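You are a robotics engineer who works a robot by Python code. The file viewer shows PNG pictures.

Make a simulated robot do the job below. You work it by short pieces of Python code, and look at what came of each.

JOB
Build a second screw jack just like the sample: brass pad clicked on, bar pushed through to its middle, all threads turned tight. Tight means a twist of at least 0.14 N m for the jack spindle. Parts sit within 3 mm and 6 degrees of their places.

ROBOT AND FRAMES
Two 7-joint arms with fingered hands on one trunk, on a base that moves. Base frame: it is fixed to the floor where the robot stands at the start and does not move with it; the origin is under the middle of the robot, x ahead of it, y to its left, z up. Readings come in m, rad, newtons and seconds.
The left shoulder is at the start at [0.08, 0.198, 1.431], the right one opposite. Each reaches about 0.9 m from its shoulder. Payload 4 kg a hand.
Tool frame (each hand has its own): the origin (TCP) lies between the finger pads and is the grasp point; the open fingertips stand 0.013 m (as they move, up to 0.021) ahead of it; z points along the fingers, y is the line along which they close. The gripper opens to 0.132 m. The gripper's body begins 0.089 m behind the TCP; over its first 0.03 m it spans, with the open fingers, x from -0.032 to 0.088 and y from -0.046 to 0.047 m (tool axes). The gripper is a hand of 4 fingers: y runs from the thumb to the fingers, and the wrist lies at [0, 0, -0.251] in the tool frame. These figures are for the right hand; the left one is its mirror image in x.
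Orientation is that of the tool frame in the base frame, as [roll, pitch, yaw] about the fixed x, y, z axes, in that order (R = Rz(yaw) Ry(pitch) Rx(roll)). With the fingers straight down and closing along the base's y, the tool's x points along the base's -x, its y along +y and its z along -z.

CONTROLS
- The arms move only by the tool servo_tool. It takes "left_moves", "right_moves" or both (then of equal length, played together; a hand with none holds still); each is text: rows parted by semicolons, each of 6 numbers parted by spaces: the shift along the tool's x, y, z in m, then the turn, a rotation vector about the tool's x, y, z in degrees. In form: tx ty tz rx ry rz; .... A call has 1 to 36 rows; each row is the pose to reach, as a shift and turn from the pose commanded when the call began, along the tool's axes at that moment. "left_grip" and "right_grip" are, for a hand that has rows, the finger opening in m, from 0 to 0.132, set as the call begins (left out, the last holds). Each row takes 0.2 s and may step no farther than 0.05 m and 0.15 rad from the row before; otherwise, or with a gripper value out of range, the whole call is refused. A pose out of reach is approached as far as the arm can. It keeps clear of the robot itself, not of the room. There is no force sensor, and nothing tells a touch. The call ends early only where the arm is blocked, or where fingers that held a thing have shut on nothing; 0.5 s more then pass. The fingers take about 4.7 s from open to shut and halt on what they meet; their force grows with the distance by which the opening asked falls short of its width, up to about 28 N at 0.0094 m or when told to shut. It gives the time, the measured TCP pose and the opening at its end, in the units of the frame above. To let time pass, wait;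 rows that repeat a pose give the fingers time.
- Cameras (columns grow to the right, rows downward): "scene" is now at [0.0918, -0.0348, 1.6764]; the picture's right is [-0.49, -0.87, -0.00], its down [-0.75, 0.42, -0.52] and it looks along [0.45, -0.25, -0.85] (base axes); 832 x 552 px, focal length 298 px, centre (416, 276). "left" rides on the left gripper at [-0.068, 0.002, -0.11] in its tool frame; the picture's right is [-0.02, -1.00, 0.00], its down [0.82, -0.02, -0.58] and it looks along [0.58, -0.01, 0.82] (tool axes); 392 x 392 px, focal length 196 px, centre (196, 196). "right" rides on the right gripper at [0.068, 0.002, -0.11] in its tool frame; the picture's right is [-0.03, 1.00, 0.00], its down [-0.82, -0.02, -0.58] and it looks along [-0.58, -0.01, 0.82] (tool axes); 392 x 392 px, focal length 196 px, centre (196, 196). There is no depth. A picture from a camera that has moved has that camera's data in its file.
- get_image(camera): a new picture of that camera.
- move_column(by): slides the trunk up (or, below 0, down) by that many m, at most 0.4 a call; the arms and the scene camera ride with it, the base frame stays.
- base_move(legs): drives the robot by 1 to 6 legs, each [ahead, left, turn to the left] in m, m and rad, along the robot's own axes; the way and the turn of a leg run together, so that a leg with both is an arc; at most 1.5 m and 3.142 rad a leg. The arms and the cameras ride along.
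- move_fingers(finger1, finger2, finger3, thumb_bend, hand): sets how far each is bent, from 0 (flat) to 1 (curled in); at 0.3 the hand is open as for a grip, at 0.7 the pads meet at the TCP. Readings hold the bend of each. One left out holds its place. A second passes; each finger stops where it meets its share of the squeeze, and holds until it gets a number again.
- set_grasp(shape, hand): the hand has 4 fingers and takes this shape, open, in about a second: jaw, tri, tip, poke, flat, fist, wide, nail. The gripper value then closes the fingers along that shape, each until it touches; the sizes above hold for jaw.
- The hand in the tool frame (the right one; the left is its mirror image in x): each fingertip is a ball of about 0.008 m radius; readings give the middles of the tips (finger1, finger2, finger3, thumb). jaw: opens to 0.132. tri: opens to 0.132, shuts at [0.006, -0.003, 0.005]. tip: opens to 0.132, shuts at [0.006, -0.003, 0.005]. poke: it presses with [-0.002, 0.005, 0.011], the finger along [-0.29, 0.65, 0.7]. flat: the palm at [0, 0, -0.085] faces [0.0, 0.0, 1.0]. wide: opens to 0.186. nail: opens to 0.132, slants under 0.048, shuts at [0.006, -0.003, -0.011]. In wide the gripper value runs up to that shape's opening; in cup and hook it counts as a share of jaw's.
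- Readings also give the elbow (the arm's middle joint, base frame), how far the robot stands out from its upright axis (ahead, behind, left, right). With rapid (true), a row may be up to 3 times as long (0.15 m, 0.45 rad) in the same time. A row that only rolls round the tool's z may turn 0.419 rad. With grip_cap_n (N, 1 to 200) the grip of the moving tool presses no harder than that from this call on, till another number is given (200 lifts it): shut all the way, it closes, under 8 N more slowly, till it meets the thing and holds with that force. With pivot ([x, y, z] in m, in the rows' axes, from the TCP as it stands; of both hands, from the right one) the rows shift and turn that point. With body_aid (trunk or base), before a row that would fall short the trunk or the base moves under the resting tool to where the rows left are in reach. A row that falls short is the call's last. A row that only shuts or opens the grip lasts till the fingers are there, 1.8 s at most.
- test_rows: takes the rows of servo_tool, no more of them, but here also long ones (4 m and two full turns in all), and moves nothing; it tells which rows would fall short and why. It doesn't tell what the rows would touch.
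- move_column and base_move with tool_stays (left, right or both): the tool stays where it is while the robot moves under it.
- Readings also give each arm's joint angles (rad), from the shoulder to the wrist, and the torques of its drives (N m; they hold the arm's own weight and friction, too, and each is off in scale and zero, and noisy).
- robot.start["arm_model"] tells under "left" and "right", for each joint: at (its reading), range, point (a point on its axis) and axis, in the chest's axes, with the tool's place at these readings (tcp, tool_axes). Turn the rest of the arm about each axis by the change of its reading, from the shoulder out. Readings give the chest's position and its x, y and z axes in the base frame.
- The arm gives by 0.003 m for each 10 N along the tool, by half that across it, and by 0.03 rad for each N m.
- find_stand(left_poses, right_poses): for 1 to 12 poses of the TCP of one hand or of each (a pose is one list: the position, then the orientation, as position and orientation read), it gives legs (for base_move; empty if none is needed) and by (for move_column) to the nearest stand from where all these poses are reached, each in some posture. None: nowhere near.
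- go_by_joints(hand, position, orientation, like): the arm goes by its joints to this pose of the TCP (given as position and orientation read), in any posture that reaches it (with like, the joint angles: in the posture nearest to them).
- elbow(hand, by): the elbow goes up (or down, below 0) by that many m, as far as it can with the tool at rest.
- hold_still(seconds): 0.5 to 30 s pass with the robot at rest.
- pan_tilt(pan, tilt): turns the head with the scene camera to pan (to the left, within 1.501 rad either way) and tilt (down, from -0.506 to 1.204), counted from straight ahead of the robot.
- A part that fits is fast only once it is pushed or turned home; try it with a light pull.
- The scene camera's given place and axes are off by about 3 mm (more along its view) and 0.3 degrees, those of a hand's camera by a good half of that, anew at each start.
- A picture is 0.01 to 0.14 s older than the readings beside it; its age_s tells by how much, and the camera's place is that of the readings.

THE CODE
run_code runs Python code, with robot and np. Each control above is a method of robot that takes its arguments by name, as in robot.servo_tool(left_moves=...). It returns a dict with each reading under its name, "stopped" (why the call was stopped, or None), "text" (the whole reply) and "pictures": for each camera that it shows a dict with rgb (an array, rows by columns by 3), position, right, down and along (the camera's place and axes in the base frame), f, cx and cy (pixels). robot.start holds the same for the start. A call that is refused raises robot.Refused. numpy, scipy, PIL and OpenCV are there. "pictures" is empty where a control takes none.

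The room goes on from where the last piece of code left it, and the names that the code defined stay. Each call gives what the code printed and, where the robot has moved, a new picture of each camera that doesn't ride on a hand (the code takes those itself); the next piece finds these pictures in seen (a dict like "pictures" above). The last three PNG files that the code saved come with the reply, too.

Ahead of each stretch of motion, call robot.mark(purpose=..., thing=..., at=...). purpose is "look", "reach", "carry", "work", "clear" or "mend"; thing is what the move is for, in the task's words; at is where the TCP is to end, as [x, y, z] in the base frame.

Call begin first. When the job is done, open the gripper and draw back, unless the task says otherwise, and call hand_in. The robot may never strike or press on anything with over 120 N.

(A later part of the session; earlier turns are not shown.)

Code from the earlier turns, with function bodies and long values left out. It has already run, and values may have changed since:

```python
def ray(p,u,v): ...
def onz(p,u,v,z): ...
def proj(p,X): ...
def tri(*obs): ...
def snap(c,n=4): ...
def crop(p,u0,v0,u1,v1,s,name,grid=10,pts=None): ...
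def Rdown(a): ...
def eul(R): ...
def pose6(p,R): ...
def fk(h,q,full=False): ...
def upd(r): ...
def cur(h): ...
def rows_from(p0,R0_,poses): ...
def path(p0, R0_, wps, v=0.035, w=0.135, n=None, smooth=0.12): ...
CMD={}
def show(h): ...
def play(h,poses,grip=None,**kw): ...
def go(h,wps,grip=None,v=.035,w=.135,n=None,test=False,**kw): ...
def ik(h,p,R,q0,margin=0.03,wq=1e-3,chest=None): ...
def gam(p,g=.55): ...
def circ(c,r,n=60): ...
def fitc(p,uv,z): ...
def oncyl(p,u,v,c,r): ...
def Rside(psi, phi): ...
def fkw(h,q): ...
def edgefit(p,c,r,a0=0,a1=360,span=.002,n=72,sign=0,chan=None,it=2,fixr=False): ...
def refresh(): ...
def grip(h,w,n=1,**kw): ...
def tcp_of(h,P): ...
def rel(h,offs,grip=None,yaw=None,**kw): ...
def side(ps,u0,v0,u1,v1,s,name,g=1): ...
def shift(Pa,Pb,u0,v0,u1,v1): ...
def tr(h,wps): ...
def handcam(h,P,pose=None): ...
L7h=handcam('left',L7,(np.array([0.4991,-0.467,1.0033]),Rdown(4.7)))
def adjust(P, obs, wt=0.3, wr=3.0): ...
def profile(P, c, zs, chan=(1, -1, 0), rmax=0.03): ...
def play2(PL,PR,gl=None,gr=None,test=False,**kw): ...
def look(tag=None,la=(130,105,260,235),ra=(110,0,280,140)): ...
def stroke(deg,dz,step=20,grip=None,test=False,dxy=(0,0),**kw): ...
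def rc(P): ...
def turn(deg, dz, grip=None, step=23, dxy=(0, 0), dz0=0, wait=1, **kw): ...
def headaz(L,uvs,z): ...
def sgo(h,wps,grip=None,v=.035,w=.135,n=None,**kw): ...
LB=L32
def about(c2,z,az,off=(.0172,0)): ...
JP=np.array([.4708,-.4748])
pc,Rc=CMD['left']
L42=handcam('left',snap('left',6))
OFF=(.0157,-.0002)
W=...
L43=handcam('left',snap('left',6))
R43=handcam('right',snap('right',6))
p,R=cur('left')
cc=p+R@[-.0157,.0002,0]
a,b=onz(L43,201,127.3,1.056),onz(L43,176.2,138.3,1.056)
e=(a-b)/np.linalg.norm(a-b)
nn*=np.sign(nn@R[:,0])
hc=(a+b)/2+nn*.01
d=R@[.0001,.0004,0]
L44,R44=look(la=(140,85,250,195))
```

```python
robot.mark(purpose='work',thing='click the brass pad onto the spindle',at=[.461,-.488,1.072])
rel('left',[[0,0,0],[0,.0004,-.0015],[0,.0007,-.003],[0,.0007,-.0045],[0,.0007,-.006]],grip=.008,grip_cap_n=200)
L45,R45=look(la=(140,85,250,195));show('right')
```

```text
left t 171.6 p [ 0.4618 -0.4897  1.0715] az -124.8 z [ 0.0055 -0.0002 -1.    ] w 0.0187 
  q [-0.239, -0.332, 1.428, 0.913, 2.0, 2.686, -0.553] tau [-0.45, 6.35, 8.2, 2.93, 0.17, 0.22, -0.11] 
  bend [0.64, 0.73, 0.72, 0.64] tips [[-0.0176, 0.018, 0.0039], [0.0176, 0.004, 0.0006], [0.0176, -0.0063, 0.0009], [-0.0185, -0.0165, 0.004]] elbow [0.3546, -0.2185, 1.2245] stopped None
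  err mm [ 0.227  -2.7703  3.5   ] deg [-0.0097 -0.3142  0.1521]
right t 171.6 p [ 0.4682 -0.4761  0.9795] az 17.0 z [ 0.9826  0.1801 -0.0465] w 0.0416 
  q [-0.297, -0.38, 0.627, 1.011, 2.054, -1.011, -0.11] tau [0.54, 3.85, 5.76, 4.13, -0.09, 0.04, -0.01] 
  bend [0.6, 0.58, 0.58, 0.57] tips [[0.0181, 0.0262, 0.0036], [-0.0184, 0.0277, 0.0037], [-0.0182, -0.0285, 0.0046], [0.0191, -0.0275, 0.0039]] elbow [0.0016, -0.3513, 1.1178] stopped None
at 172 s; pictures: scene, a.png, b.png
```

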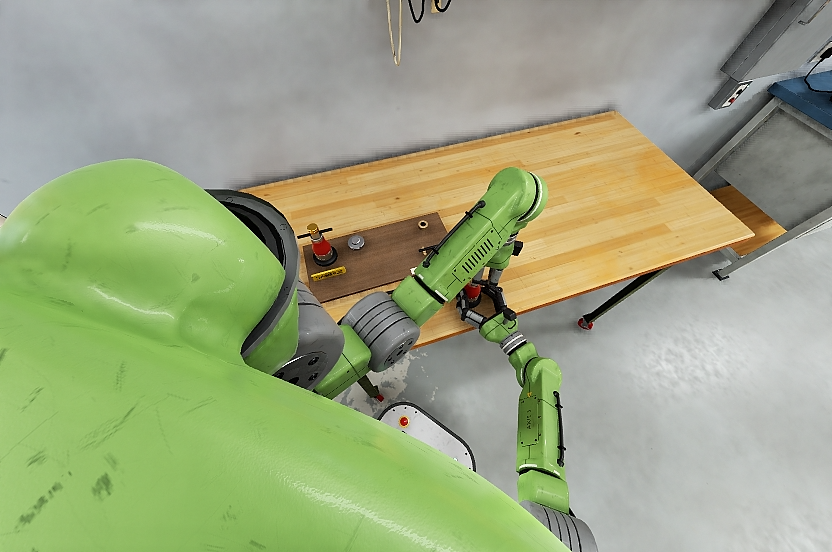

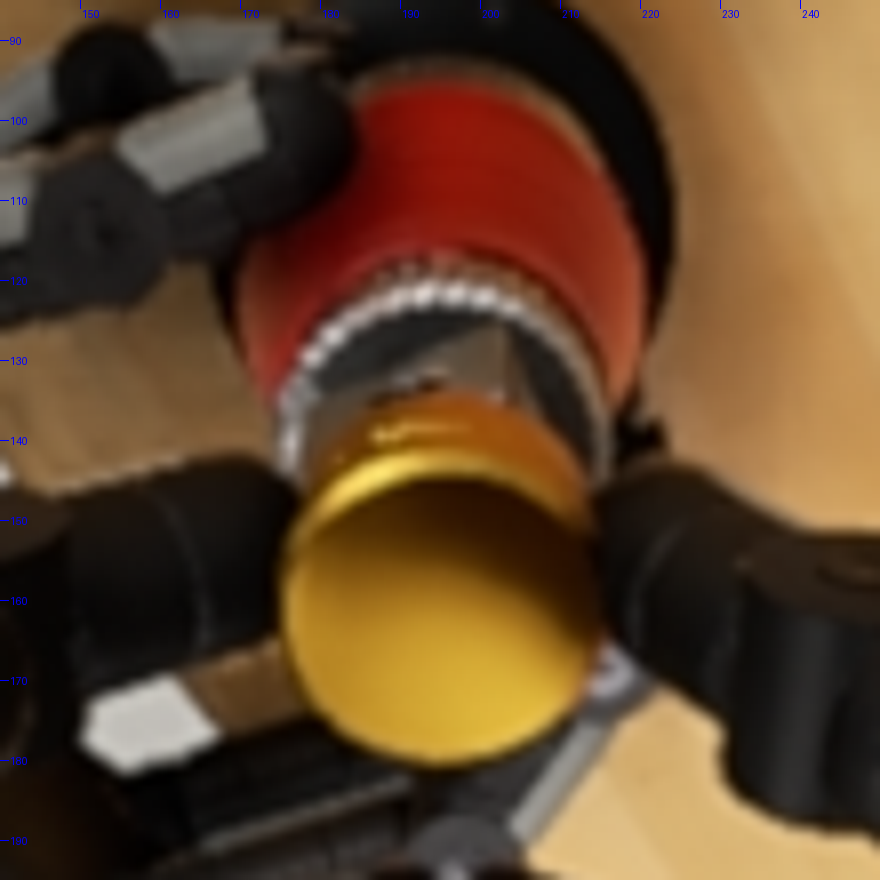

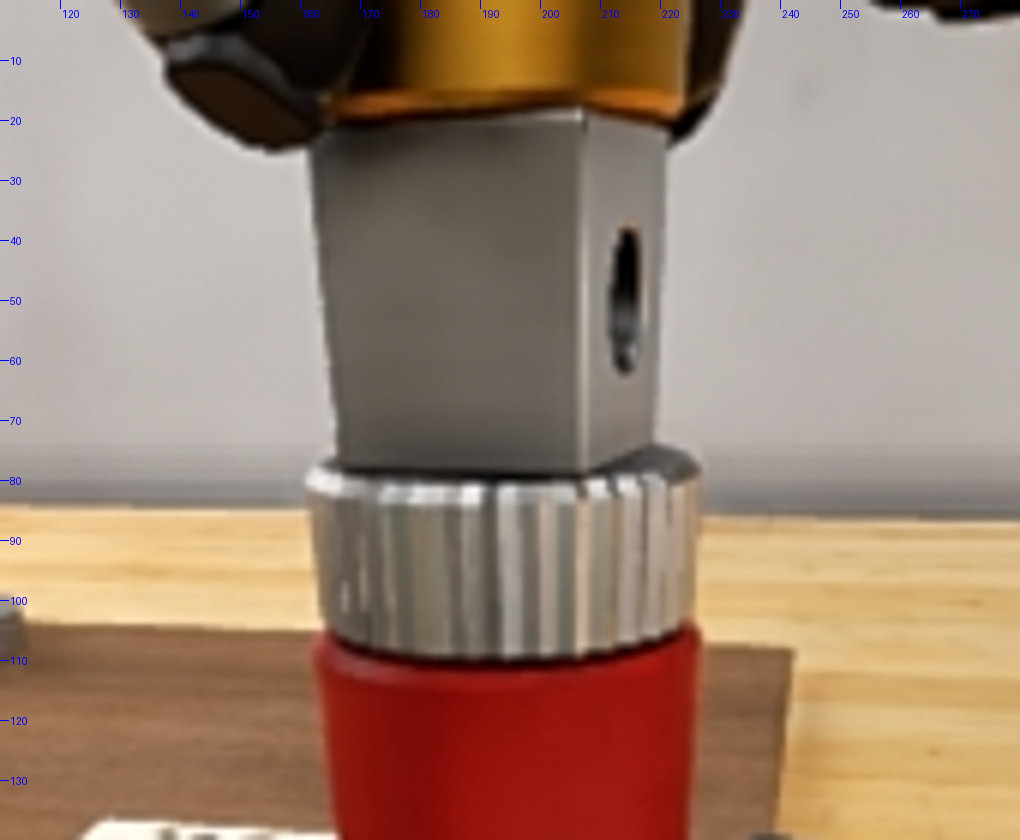

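```python
robot.mark(purpose='work',thing='light pull on the brass pad',at=[.461,-.488,1.075])
rel('left',[[0,-.0004,.003],[0,-.0007,.0055],[0,-.0007,.0075]])
L46,R46=look(la=(140,85,250,195),ra=(110,0,280,270));show('right')
side([R44,R45,R46],150,0,235,60,6,'c.png')
```

```text
left t 172.7 p [ 0.4623 -0.4889  1.0743] az -125.0 z [-0.0005  0.0003 -1.    ] w 0.018 
  q [-0.236, -0.34, 1.447, 0.908, 1.995, 2.697, -0.564] tau [0.05, 10.01, 13.23, 6.5, 0.01, 0.08, -0.04] 
  bend [0.64, 0.73, 0.72, 0.64] tips [[-0.0185, 0.0177, 0.0051], [0.0176, 0.004, 0.0006], [0.0176, -0.0063, 0.0009], [-0.0185, -0.0165, 0.004]] elbow [0.3506, -0.2167, 1.2274] stopped None
  err mm [ 0.727  -1.2703 -1.2   ] deg [ 0.0195  0.0278 -0.0194]
right t 172.7 p [ 0.4683 -0.4761  0.9796] az 15.9 z [ 0.9825  0.1801 -0.0466] w 0.0417 
  q [-0.297, -0.384, 0.628, 1.016, 2.054, -1.011, -0.108] tau [0.49, 4.24, 5.5, 3.86, -0.13, 0.35, -0.04] 
  bend [0.6, 0.58, 0.58, 0.57] tips [[0.0181, 0.0262, 0.0036], [-0.0184, 0.0277, 0.0037], [-0.0182, -0.0285, 0.0046], [0.0191, -0.0275, 0.0039]] elbow [-0.0019, -0.3481, 1.1191] stopped None
at 173 s; pictures: scene, a.png, b.png, c.png
```

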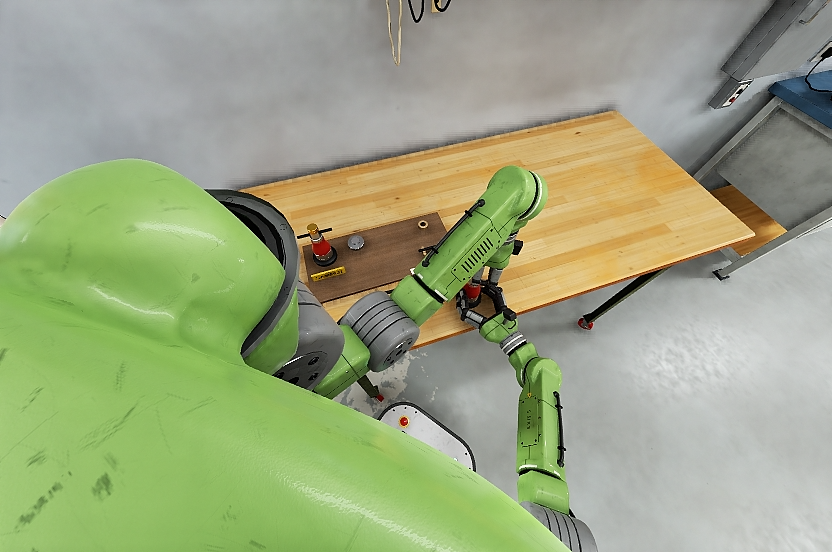

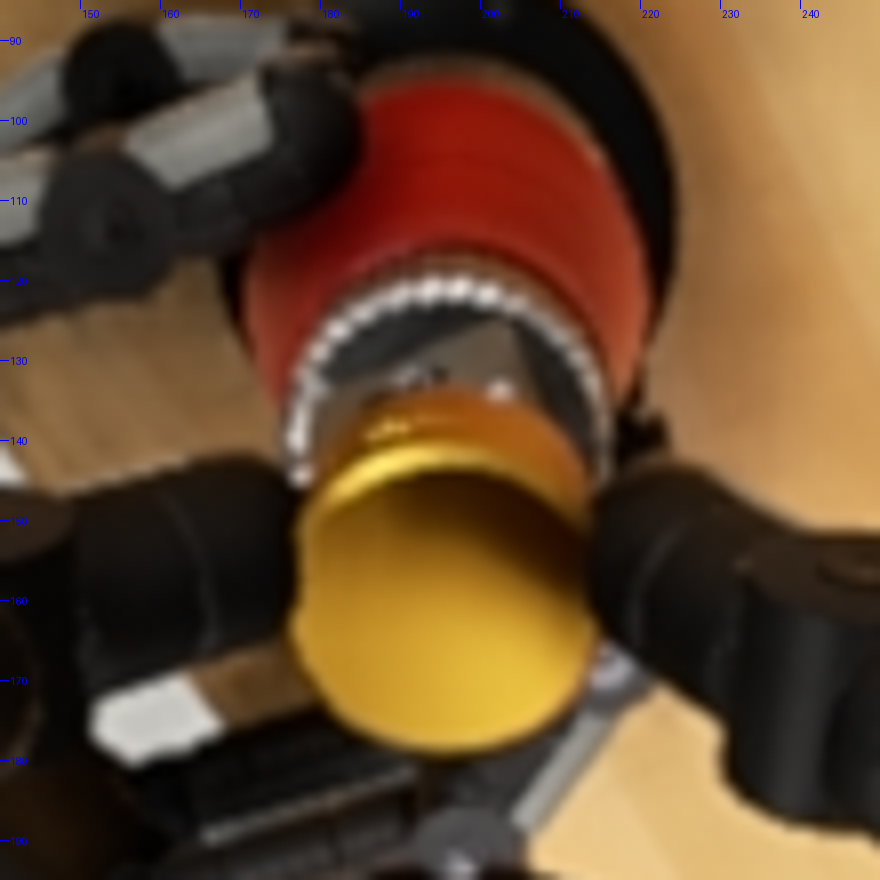

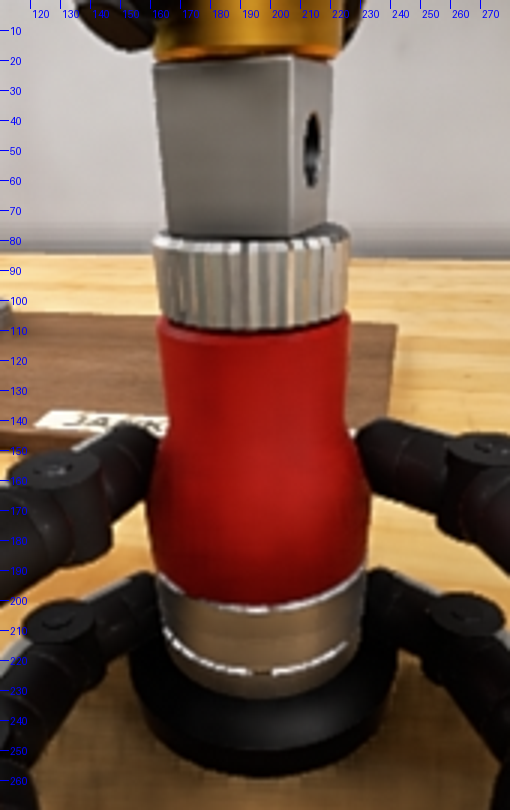

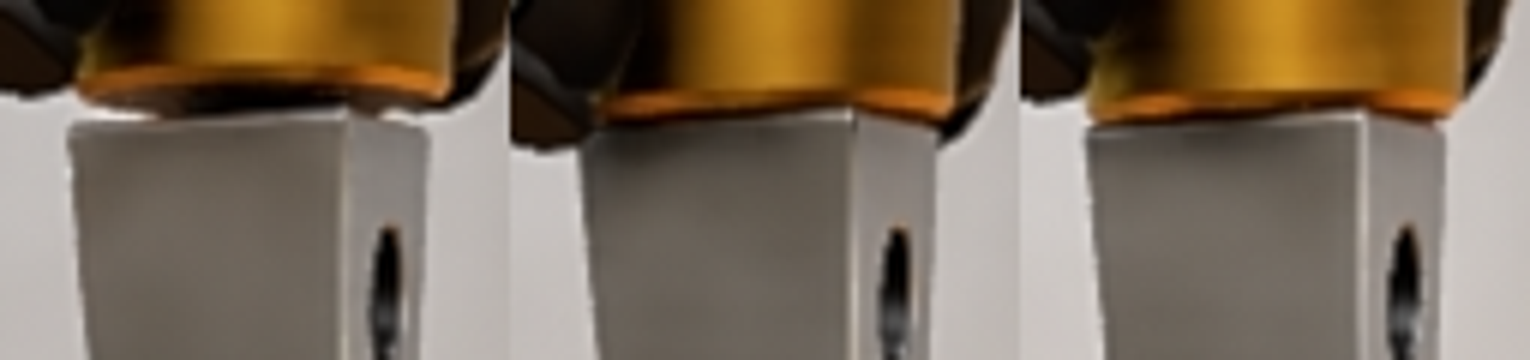

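```python
rel('left',[[0,0,.001],[0,0,.002]])
L47,R47=look(la=(140,85,250,195),ra=(110,0,280,270));show('right')
side([R45,R46,R47],150,0,235,60,6,'c.png')
```

```text
left t 173.6 p [ 0.4622 -0.4891  1.0748] az -125.0 z [-0.0011 -0.0005 -1.    ] w 0.0181 
  q [-0.236, -0.34, 1.449, 0.908, 1.995, 2.698, -0.564] tau [-0.66, 12.79, 15.14, 8.09, 0.08, 0.0, -0.01] 
  bend [0.64, 0.73, 0.72, 0.64] tips [[-0.0185, 0.0177, 0.0051], [0.0176, 0.004, 0.0006], [0.0176, -0.0063, 0.0009], [-0.0185, -0.0165, 0.004]] elbow [0.3532, -0.2201, 1.2295] stopped None
  err mm [ 0.627  -1.4703 -2.7   ] deg [-0.0274  0.0607 -0.0194]
right t 173.6 p [ 0.4683 -0.4761  0.9796] az 15.5 z [ 0.9825  0.1801 -0.0466] w 0.0417 
  q [-0.297, -0.384, 0.628, 1.016, 2.054, -1.011, -0.108] tau [0.38, 4.27, 5.37, 3.83, -0.24, 0.25, -0.05] 
  bend [0.6, 0.58, 0.58, 0.57] tips [[0.0181, 0.0262, 0.0036], [-0.0184, 0.0277, 0.0037], [-0.0182, -0.0285, 0.0046], [0.0191, -0.0275, 0.0039]] elbow [-0.0019, -0.3481, 1.1191] stopped None
at 174 s; pictures: scene, a.png, b.png, c.png
```

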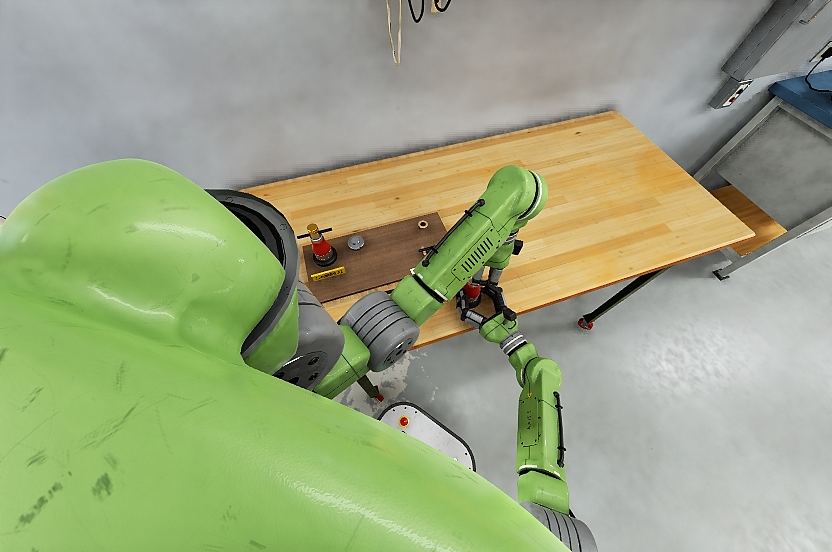

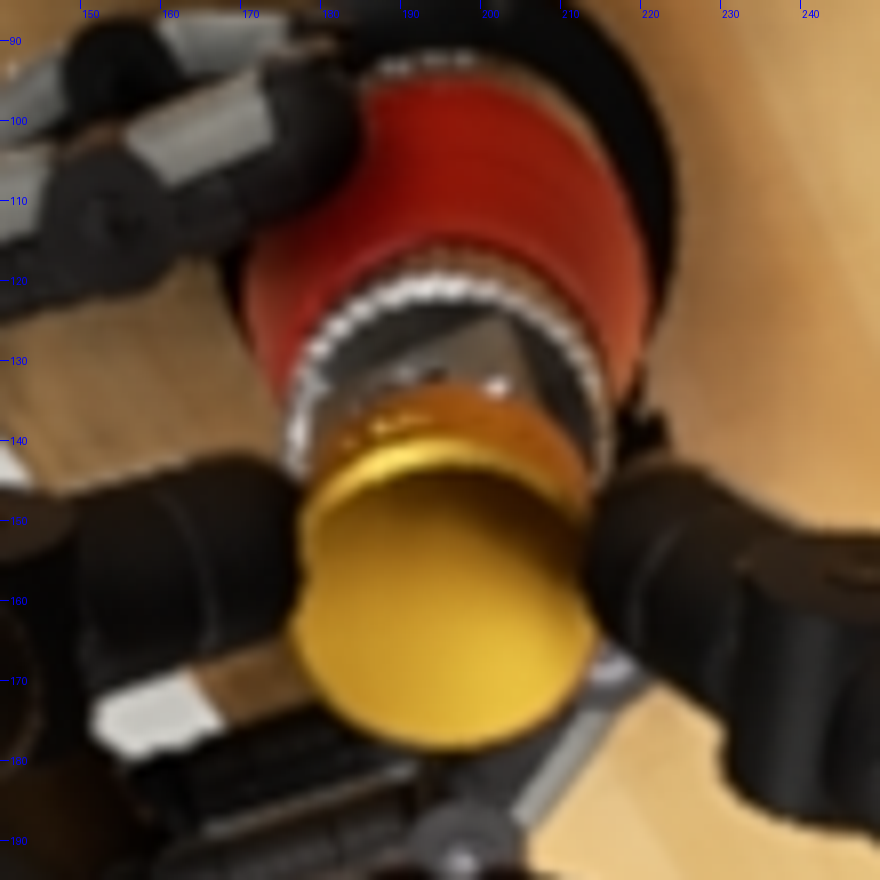

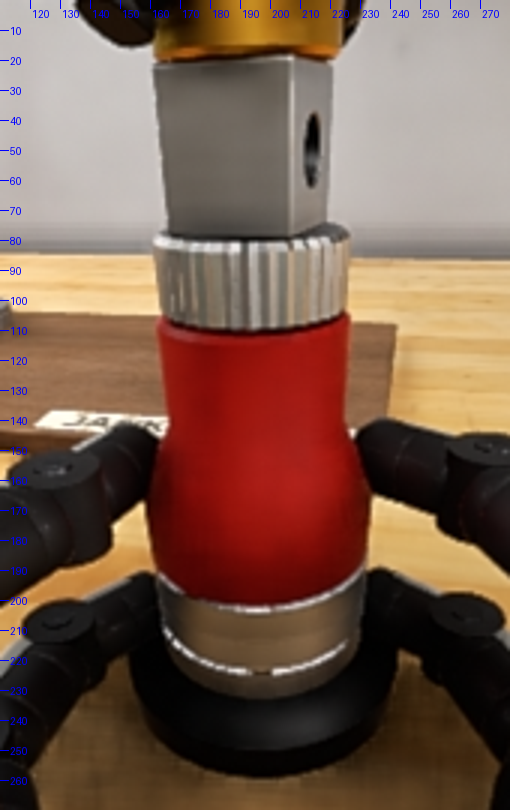

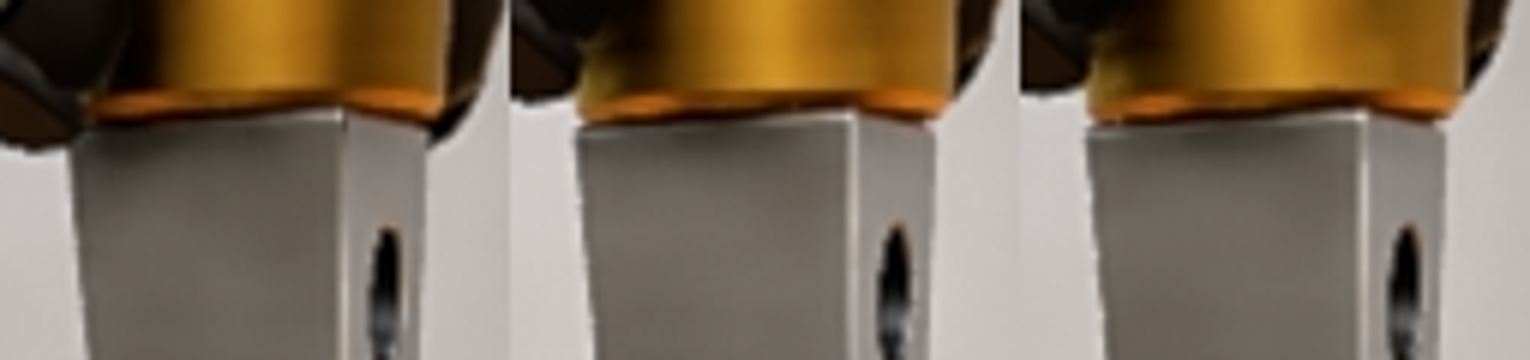

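```python
crop(LB,220,70,315,130,12,'a.png',5)
crop(L7h,160,245,250,280,13,'b.png',5)
print(tri((LB,233,90.3),(L7h,239,269.3)),tri((LB,301,113.3),(L7h,168.7,263.8)))
for z in(.964,.967):
    print([onz(LB,u,v,z) for u,v in[(233,90.3),(301,113.3),(248.3,83),(240,103),(293.3,99),(284,117)]])
```

```text
(array([ 0.644 , -0.3959,  0.9639]), [np.float64(0.001302312997890806), np.float64(0.0013023129978907116)]) (array([ 0.6406, -0.4856,  0.965 ]), [np.float64(0.000633533339795048), np.float64(0.000633533339795242)])
[array([ 0.6435, -0.3947,  0.964 ]), array([ 0.6403, -0.4854,  0.964 ]), array([ 0.6548, -0.409 ,  0.964 ]), array([ 0.6328, -0.4076,  0.964 ]), array([ 0.6525, -0.4677,  0.964 ]), array([ 0.6312, -0.4671,  0.964 ])]
[array([ 0.6437, -0.3941,  0.967 ]), array([ 0.6406, -0.4838,  0.967 ]), array([ 0.6549, -0.4083,  0.967 ]), array([ 0.6331, -0.4069,  0.967 ]), array([ 0.6526, -0.4663,  0.967 ]), array([ 0.6316, -0.4657,  0.967 ])]
at 174 s; pictures: a.png, b.png
```

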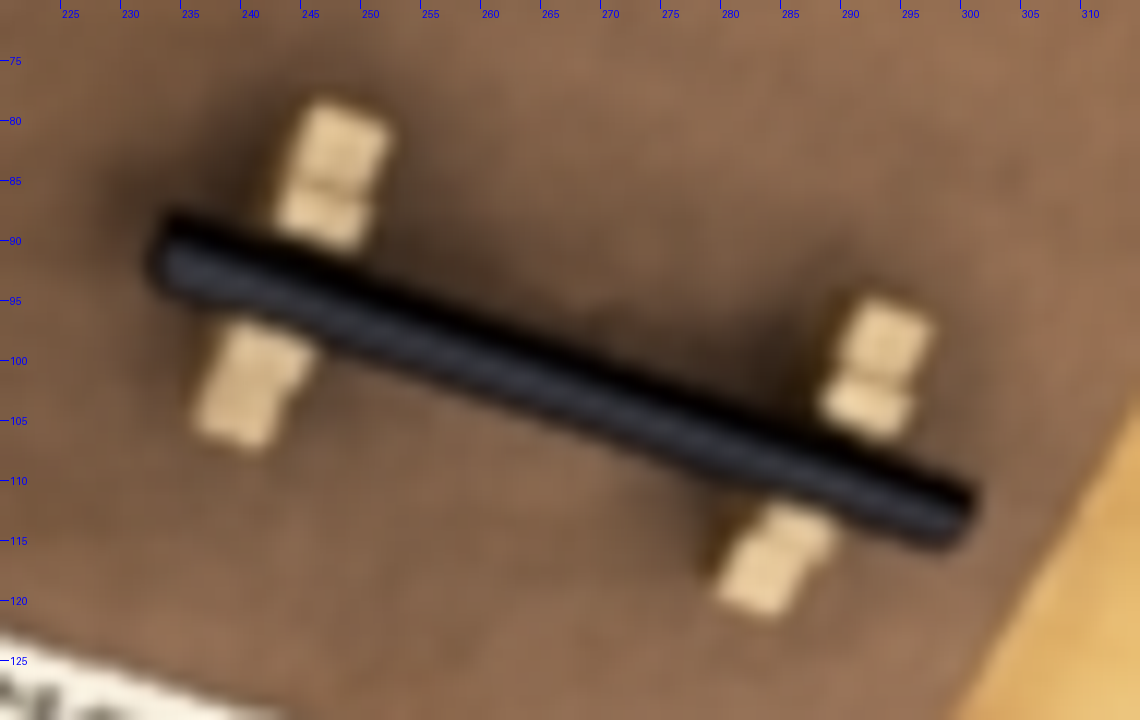

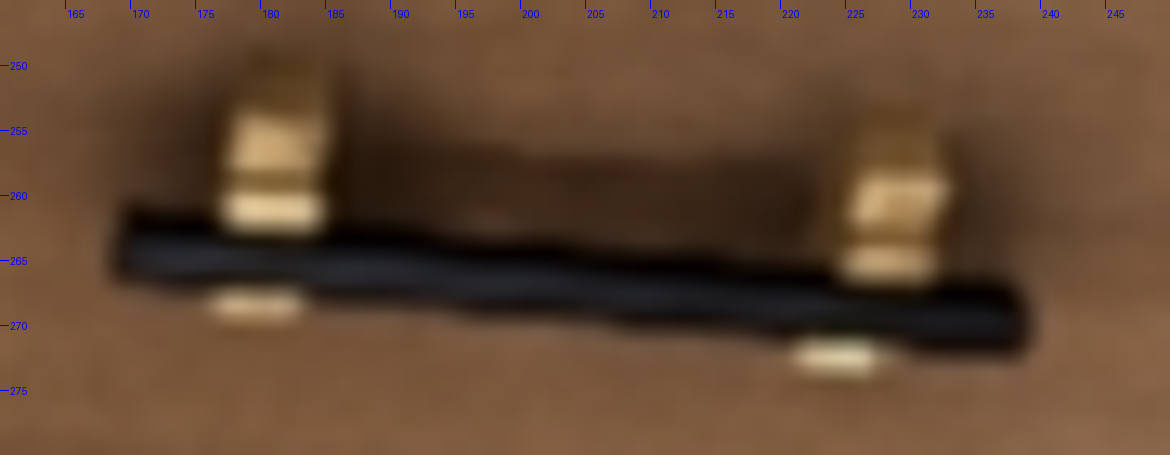

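```python
robot.mark(purpose='clear',thing='brass pad on the spindle',at=[.467,-.49,1.1])
rel('left',[[0,0,-.002],[0,0,-.002]],grip=.038)
BC=np.array([.6423,-.4402]);RB=Rdown(-92)
robot.mark(purpose='reach',thing='bar of the jack',at=[*BC,.970])
pc,Rc=CMD['left']
sgo('left',[(pc+[.001,0,.026],Rdown(236)),([.52,-.484,1.103],Rdown(245)),([.61,-.45,1.07],Rdown(260)),([*(BC+[0,.001]),1.02],RB),([*(BC+[0,.001]),.995],RB)],v=.024)
L48=handcam('left',snap('left',6));R48=handcam('right',snap('right',6))
crop(L48,120,60,280,240,6,'a.png',10,pts=np.array([[*(BC+RB[:2,0]*s),.965] for s in np.linspace(-.045,.045,11)]))
crop(R48,110,0,280,270,4,'b.png',10)
```

```text
left t 174.5 p [ 0.4626 -0.489   1.0766] az -124.8 z [ 0.0007 -0.0017 -1.    ] w 0.0282 
  q [-0.236, -0.342, 1.45, 0.906, 1.991, 2.7, -0.564] tau [-0.29, 10.97, 12.88, 6.08, -0.05, 0.09, -0.12] 
  bend [0.61, 0.7, 0.69, 0.6] tips [[-0.0176, 0.0233, 0.0046], [0.0184, 0.0101, 0.0015], [0.017, -0.0119, 0.0021], [-0.0191, -0.0233, 0.0047]] elbow [0.3532, -0.2201, 1.2295] stopped None
  err mm [ 1.027  -1.3703  1.1   ] deg [-0.0992 -0.042   0.1525]
left t 177.7 p [ 0.6427 -0.4408  0.9951] az -91.6 z [ 0.0066 -0.0012 -1.    ] w 0.0374 
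  q [0.176, -0.007, 0.972, 0.888, 2.271, 2.342, -0.117] tau [-0.63, 12.9, 13.14, 5.89, 0.0, -0.12, -0.12] 
  bend [0.59, 0.59, 0.59, 0.59] tips [[-0.0177, 0.0265, 0.0046], [0.0183, 0.027, 0.0046], [0.0183, -0.0259, 0.0045], [-0.0189, -0.0269, 0.0055]] elbow [0.4246, -0.2262, 1.1949] stopped None
  err mm [ 0.4 -1.6  0.1] deg [-0.069  -0.3758  0.4415]
at 178 s; pictures: scene, a.png, b.png
```

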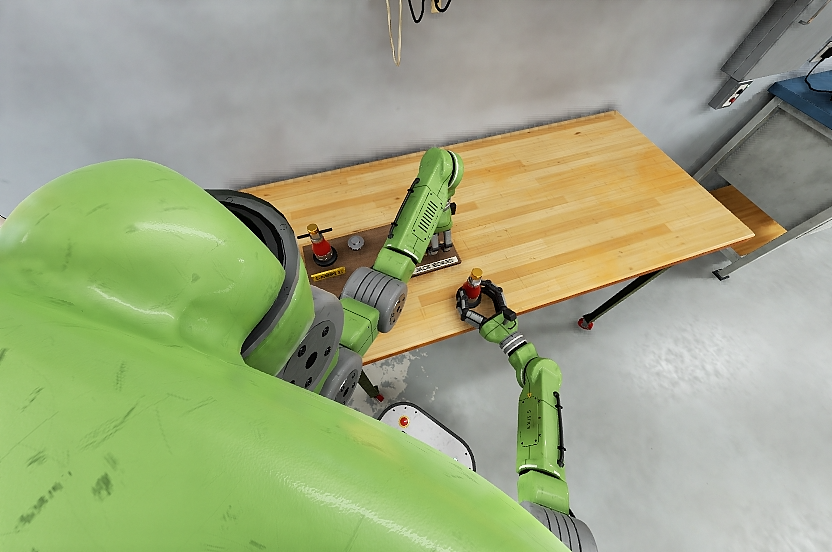

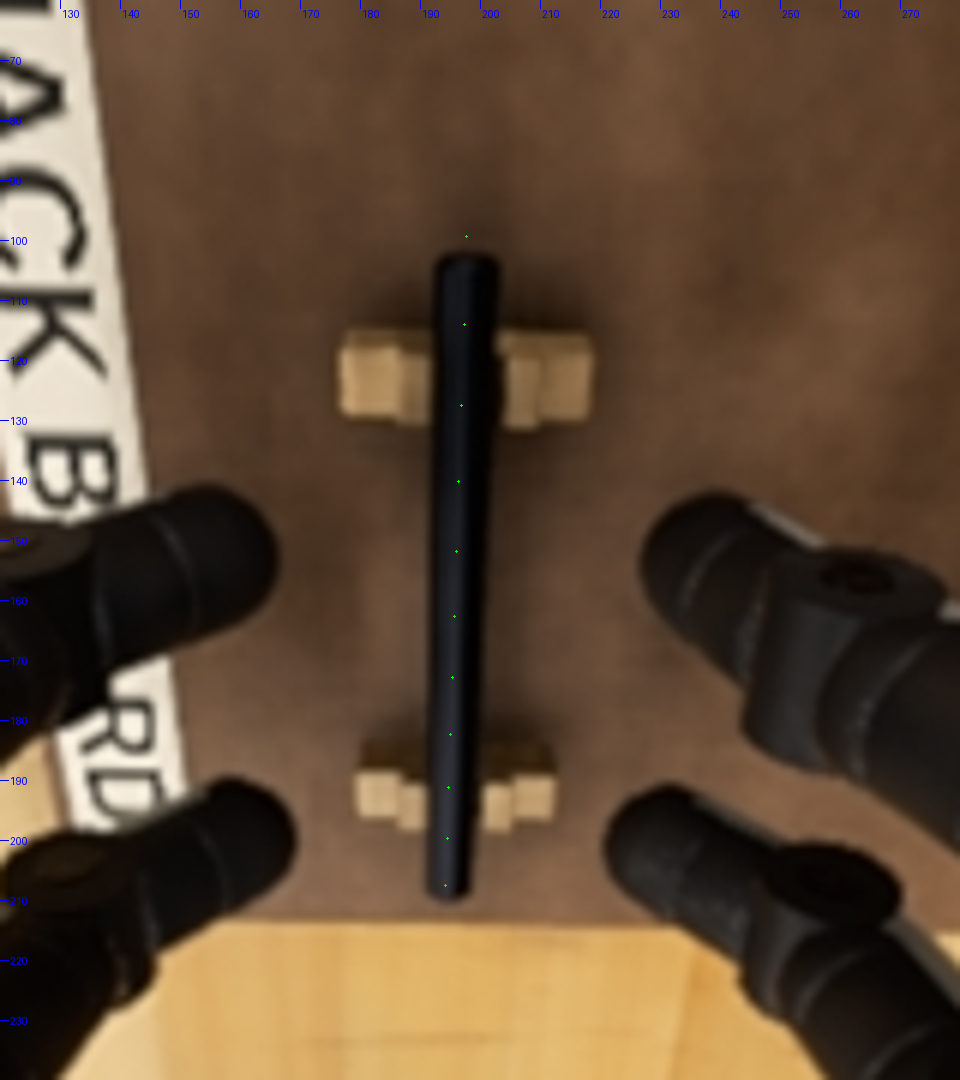

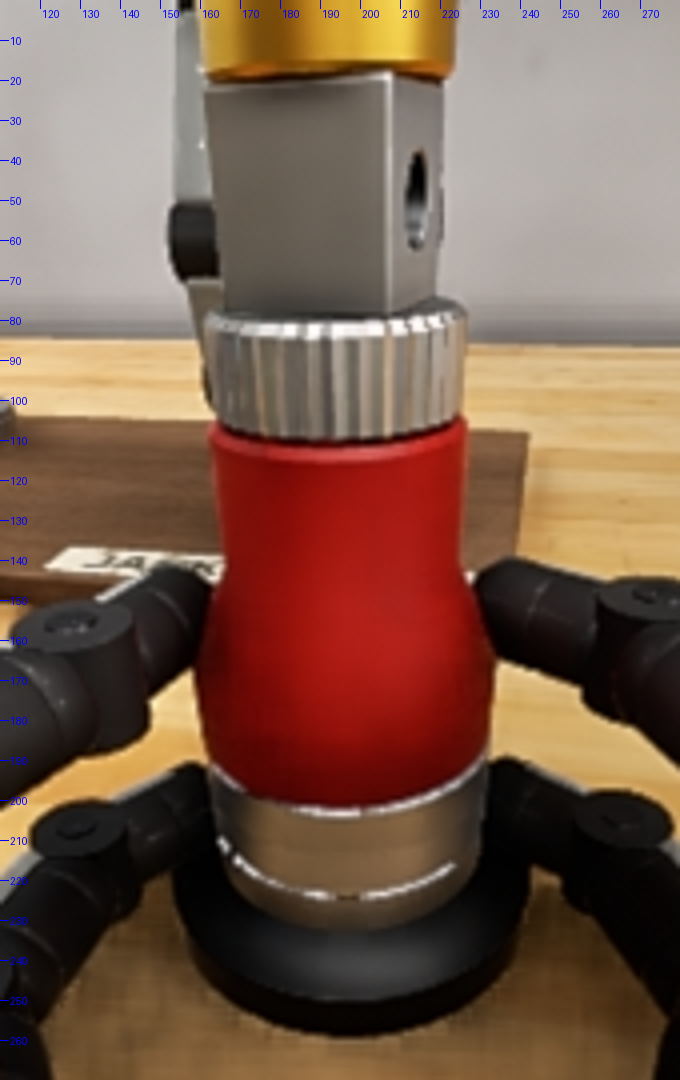

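```python
p,R=cur('left');pc,Rc=CMD['left']
def tl(P,u,v,z):
    p,R=P['tcp'];return R.T@(onz(P,u,v,z)-p)
e1,e2=tl(L48,198,102,.962),tl(L48,194.6,210,.968);r1,r2=tl(L48,207,131.3,.964),tl(L48,203,190.7,.964);print(e1,e2,r1,r2)
mid=(r1+r2)/2;d=R@[mid[0]-.0009,(e1[1]+e2[1])/2,0];print(d)
sgo('left',[([*(pc+d)[:2],.988],Rc),([*(pc+d)[:2],.9700],Rc)],v=.009,grip=.024)
L49=handcam('left',snap('left',6))
crop(L49,130,80,270,245,6,'a.png',10)
```

```text
[-0.0436  0.0001  0.0331] [0.0447 0.0006 0.0271] [-0.0249 -0.0069  0.0311] [ 0.0263 -0.0063  0.0312]
[-0.0003  0.0002 -0.    ]
left t 179.2 p [ 0.6447 -0.4389  0.971 ] az -91.7 z [ 0.0046 -0.0011 -1.    ] w 0.0234 
  q [0.178, 0.005, 0.895, 0.904, 2.327, 2.258, -0.065] tau [-0.06, 12.9, 12.38, 6.96, 0.02, -0.01, -0.04] 
  bend [0.63, 0.63, 0.63, 0.63] tips [[-0.0184, 0.0186, 0.0044], [0.0175, 0.0185, 0.0048], [0.0178, -0.0207, 0.005], [-0.0185, -0.0201, 0.0048]] elbow [0.4257, -0.2239, 1.1857] stopped None
  err mm [2.7371 0.083  1.    ] deg [-0.0658 -0.2611  0.2696]
at 179 s; pictures: scene, a.png
```

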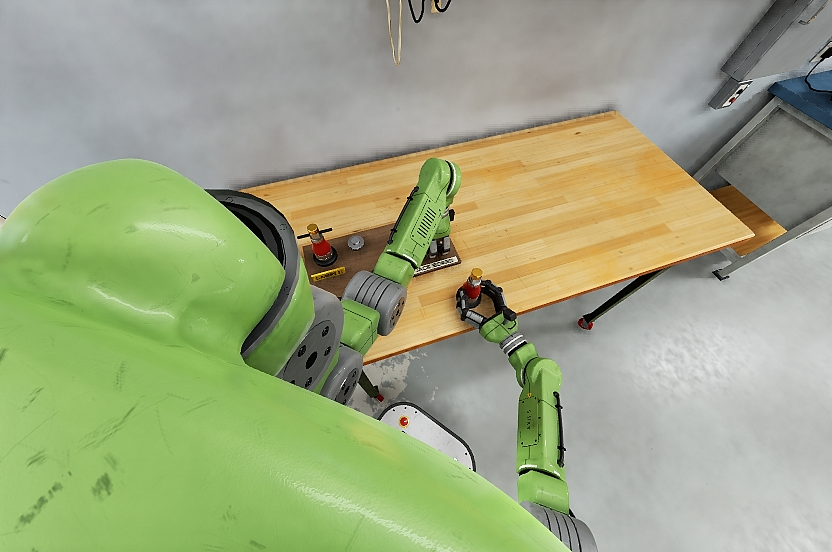

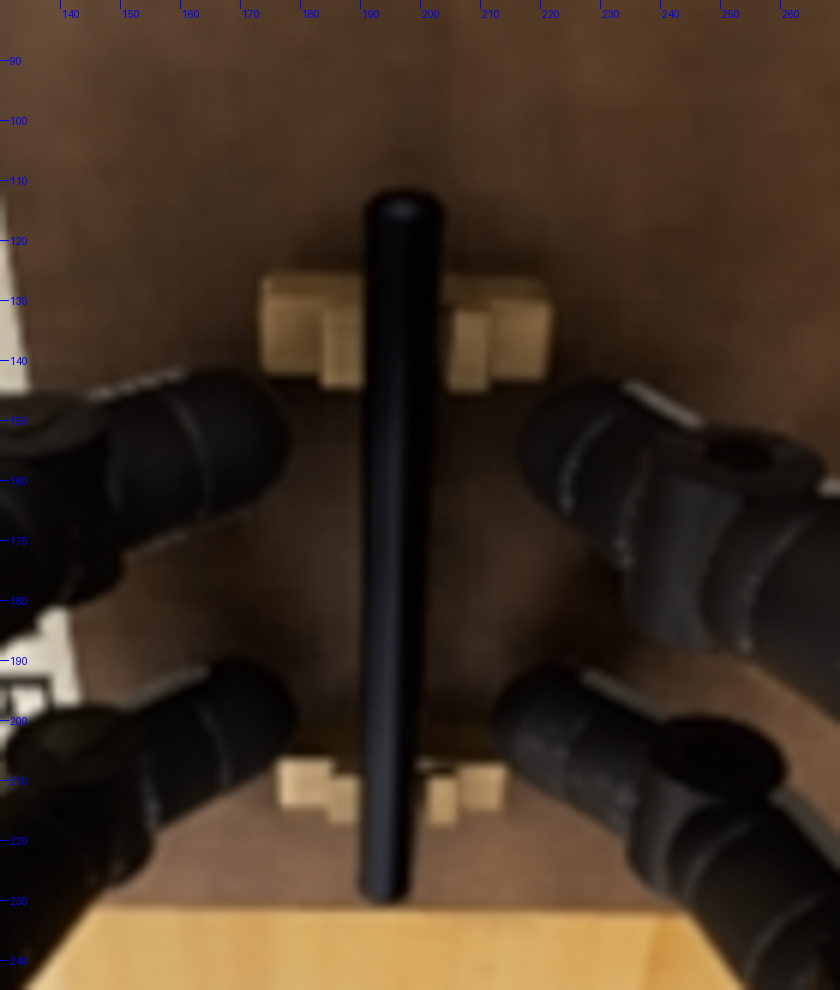

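```python
print(tri((L48,207,131.3),(L49,208,145)),tri((L48,203,198.6),(L49,203.5,217.5)),tri((L48,194.6,210),(L49,194,230.5)))
grip('left',0.0,grip_cap_n=20)
L50=handcam('left',snap('left',4))
robot.mark(purpose='carry',thing='bar into the cross hole of the spindle',at=[.471,-.475,1.05])
rel('left',[[0,0,z] for z in(.004,.012,.025,.04)])
L51=handcam('left',snap('left',4))
side([L50,L51],130,80,270,245,5,'a.png',.7)
```

```text
(array([ 0.6519, -0.4197,  0.9524]), [np.float64(0.0007420798397954647), np.float64(0.0007420798397955008)]) (array([ 0.6496, -0.4802,  0.958 ]), [np.float64(0.0007161013685506548), np.float64(0.0007161013685508266)]) (array([ 0.6417, -0.4877,  0.9655]), [np.float64(0.0006554390359470558), np.float64(0.0006554390359470887)])
left t 180.7 p [ 0.6445 -0.4392  0.9708] az -91.7 z [ 0.0045 -0.0031 -1.    ] w 0.0046 
  q [0.178, 0.005, 0.895, 0.904, 2.327, 2.257, -0.065] tau [-0.01, 11.79, 12.21, 6.79, -0.27, -0.03, -0.12] 
  bend [0.7, 0.7, 0.7, 0.69] tips [[-0.0181, 0.0091, 0.0058], [0.0178, 0.0094, 0.004], [0.0177, -0.0084, 0.0056], [-0.0185, -0.0091, 0.0047]] elbow [0.4257, -0.2239, 1.1857] stopped None
  err mm [ 2.5371 -0.217   0.8   ] deg [-0.1804 -0.2574  0.2699]
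left t 182.0 p [ 0.6439 -0.4393  1.0095] az -91.7 z [ 0.0065 -0.0042 -1.    ] w 0.0046 
  q [0.178, -0.012, 1.012, 0.881, 2.232, 2.395, -0.157] tau [-0.25, 13.45, 12.06, 6.12, 0.03, -0.04, -0.05] 
  bend [0.7, 0.7, 0.7, 0.69] tips [[-0.0181, 0.0091, 0.0058], [0.0178, 0.0094, 0.004], [0.0177, -0.0084, 0.0056], [-0.0185, -0.0091, 0.0047]] elbow [0.4242, -0.2229, 1.2044] stopped None
  err mm [ 1.9371 -0.317  -0.5   ] deg [-0.2412 -0.3702  0.3275]
at 182 s; pictures: scene, a.png
```

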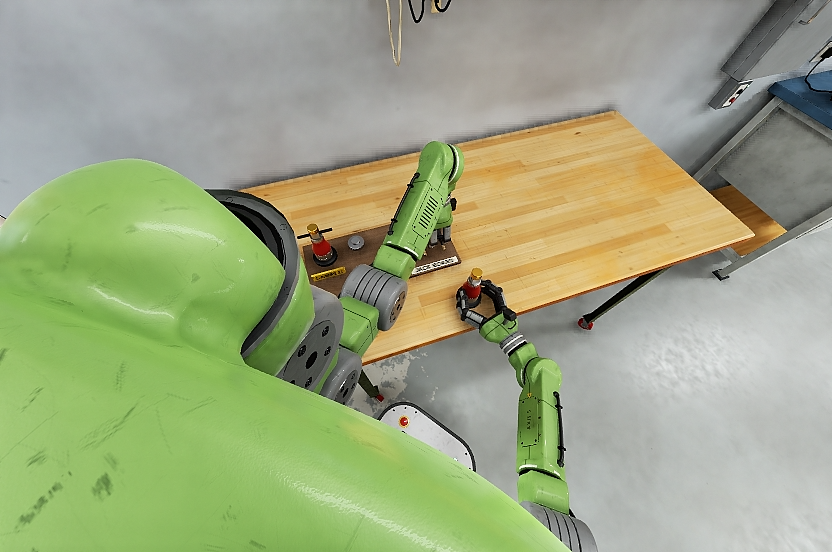

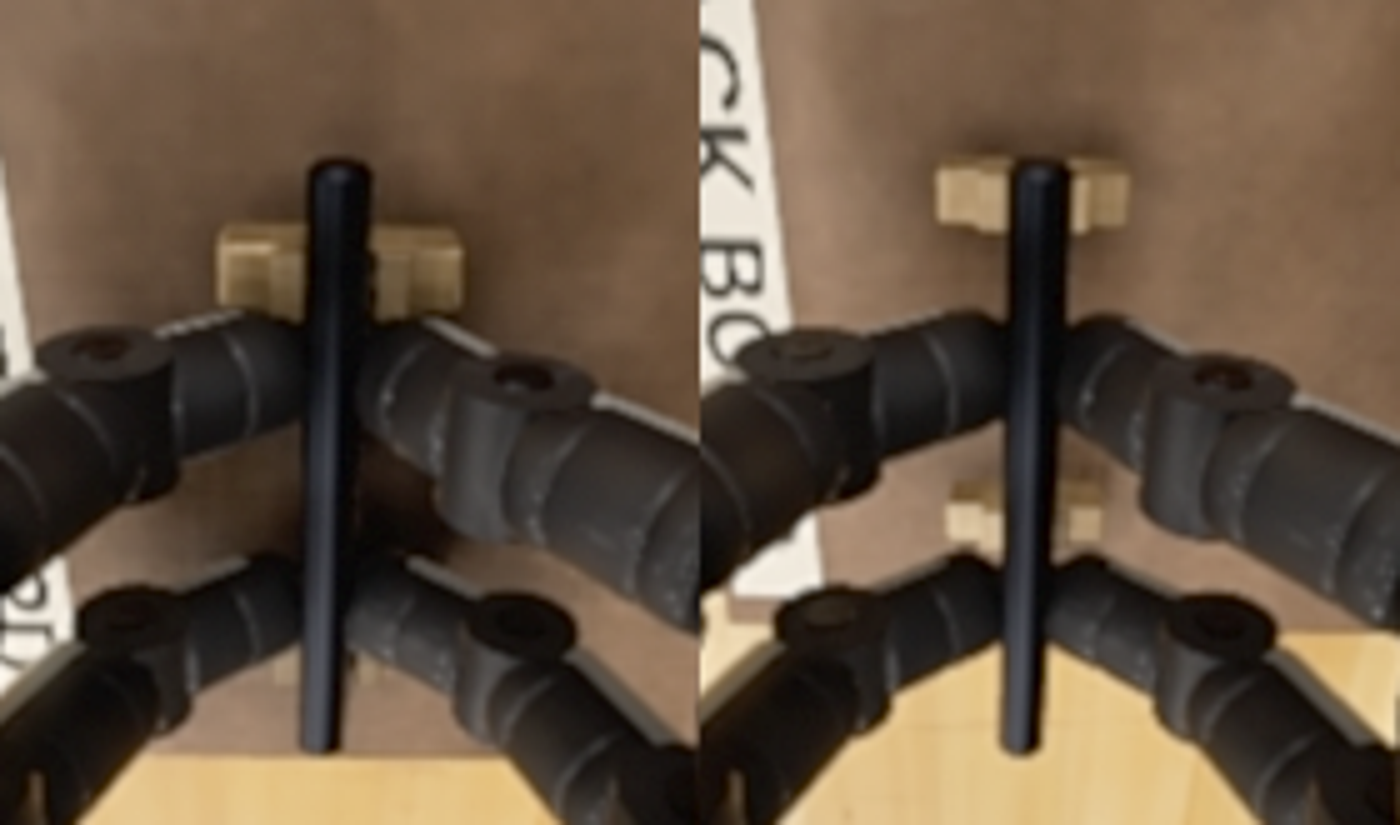

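```python
JP=np.array([.4705,-.4755]);RI=Rdown(-100);ux=RI[:,0]
P0=np.r_[JP,1.051]-ux*.063
sgo('left',[([.62,-.425,1.04],Rdown(-94)),(P0-ux*.014+[.018,-.003,.001],RI),(P0,RI)],v=.022)
L52=handcam('left',snap('left',6));R52=handcam('right',snap('right',6))
crop(gam(L52,.75),150,180,240,280,10,'a.png',5)
crop(R52,0,0,260,130,5,'b.png',10)
```

```text
t: 184.5
left_position: [0.5076, -0.4071, 1.0515]
left_orientation: [-3.138, 0.002, -1.73]
left_width: 0.0
left_shape: tri
left_bend: [0.71, 0.71, 0.71, 0.7]
left_fingertips: [[-0.0181, 0.006, 0.0052], [0.0181, 0.0065, 0.006], [0.0177, -0.0062, 0.0045], [-0.018, -0.0072, 0.0053]]
left_joint angles: [-0.03, -0.583, 1.438, 1.152, 2.014, 2.672, -0.3]
left_joint torques: [-0.21, 8.29, 11.88, 6.16, 0.03, -0.01, -0.04]
left_elbow: [0.3464, -0.1614, 1.2088]
right_position: [0.4685, -0.4762, 0.9797]
right_orientation: [3.056, -1.525, 0.267]
right_width: 0.0417
right_shape: jaw
right_bend: [0.6, 0.59, 
left t 184.5 p [ 0.5076 -0.4071  1.0515] az -99.1 z [ 0.0039  0.0014 -1.    ] w 0.0 
  q [-0.03, -0.583, 1.438, 1.152, 2.014, 2.672, -0.3] tau [-0.21, 8.29, 11.88, 6.16, 0.03, -0.01, -0.04] 
  bend [0.71, 0.71, 0.71, 0.7] tips [[-0.0181, 0.006, 0.0052], [0.0181, 0.0065, 0.006], [0.0177, -0.0062, 0.0045], [-0.018, -0.0072, 0.0053]] elbow [0.3464, -0.1614, 1.2088] stopped stopped in row 8 (left hand): the held thing left the tool; the commanded pose is now the measured one
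  err mm [26.1602  6.3571  0.5   ] deg [ 0.0788 -0.222   0.8781]
at 184 s; pictures: scene, a.png, b.png
```

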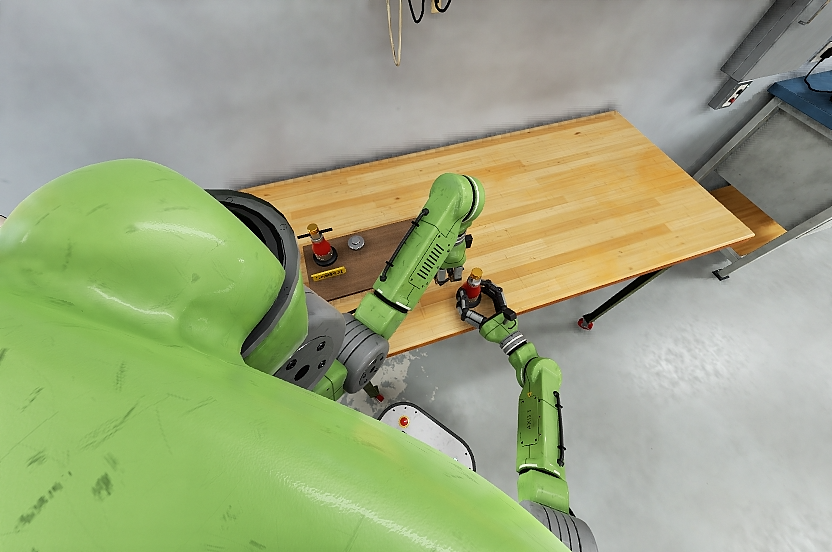

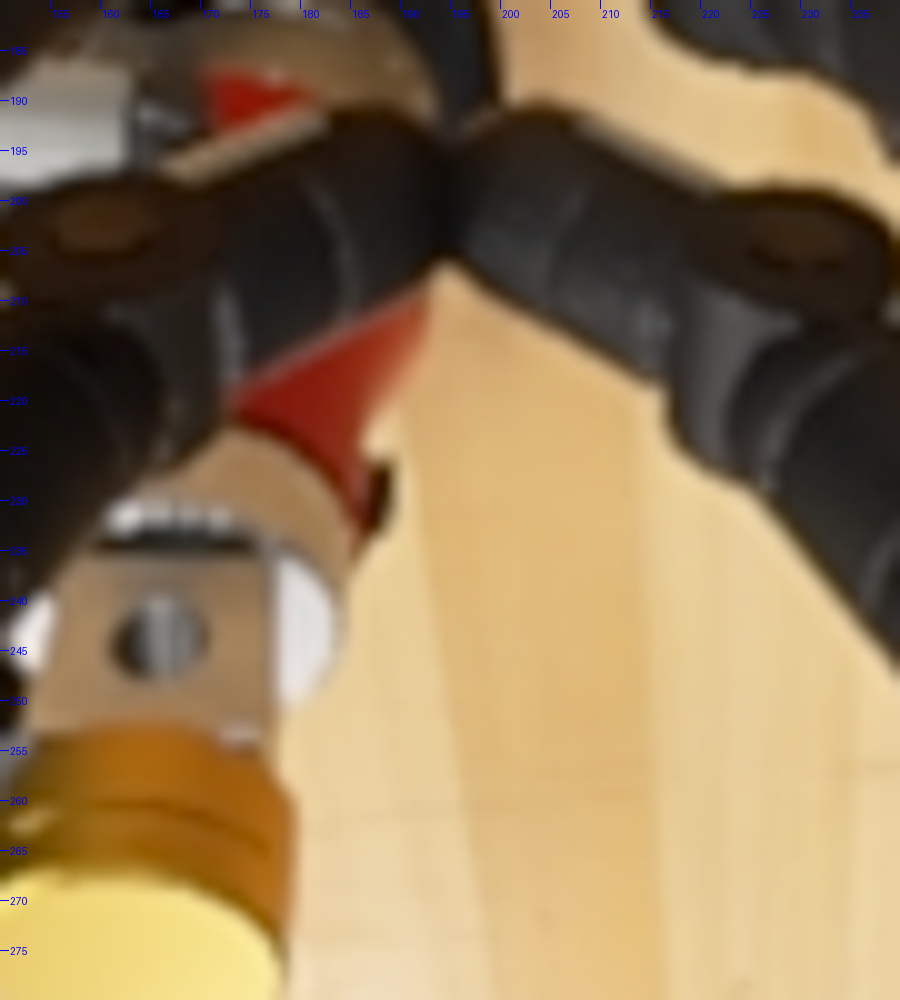

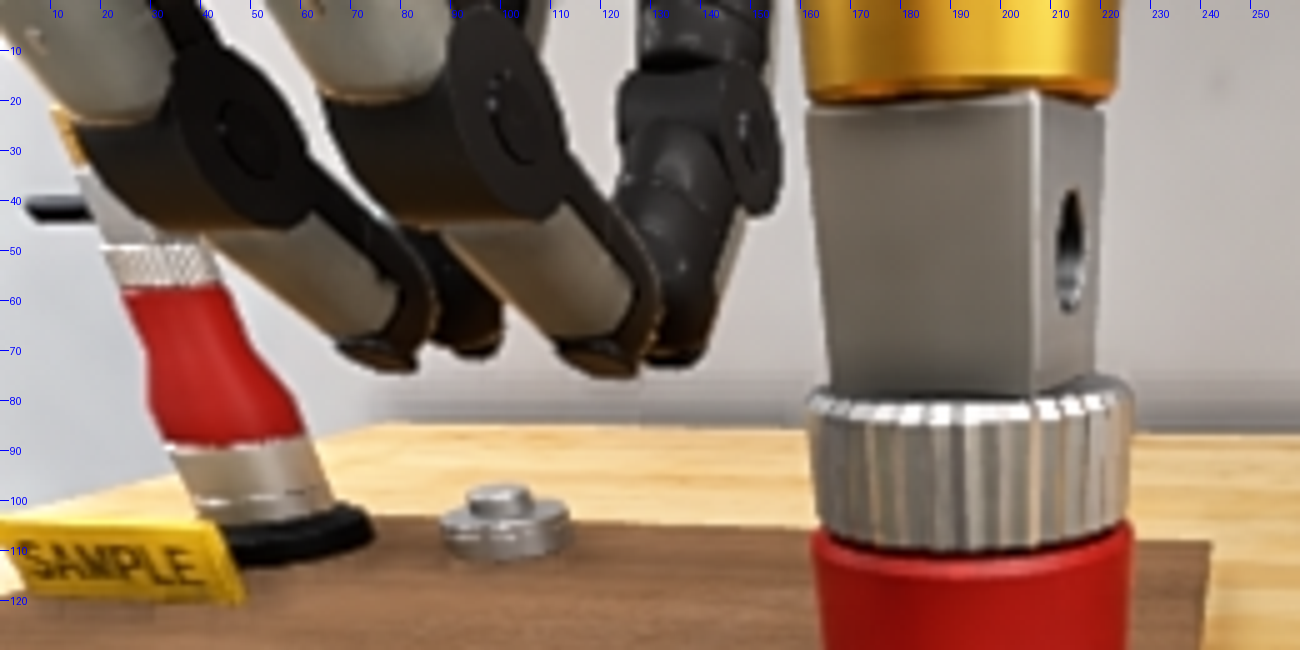

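```python
L53=handcam('left',snap('left',6));R53=handcam('right',snap('right',6));S53=snap('scene',6)
crop(L53,0,0,392,392,3,'a.png',20);crop(R53,0,0,392,392,3,'b.png',20);crop(S53,340,170,600,400,5,'c.png',20)
```

```text
at 184 s; pictures: a.png, b.png, c.png
```

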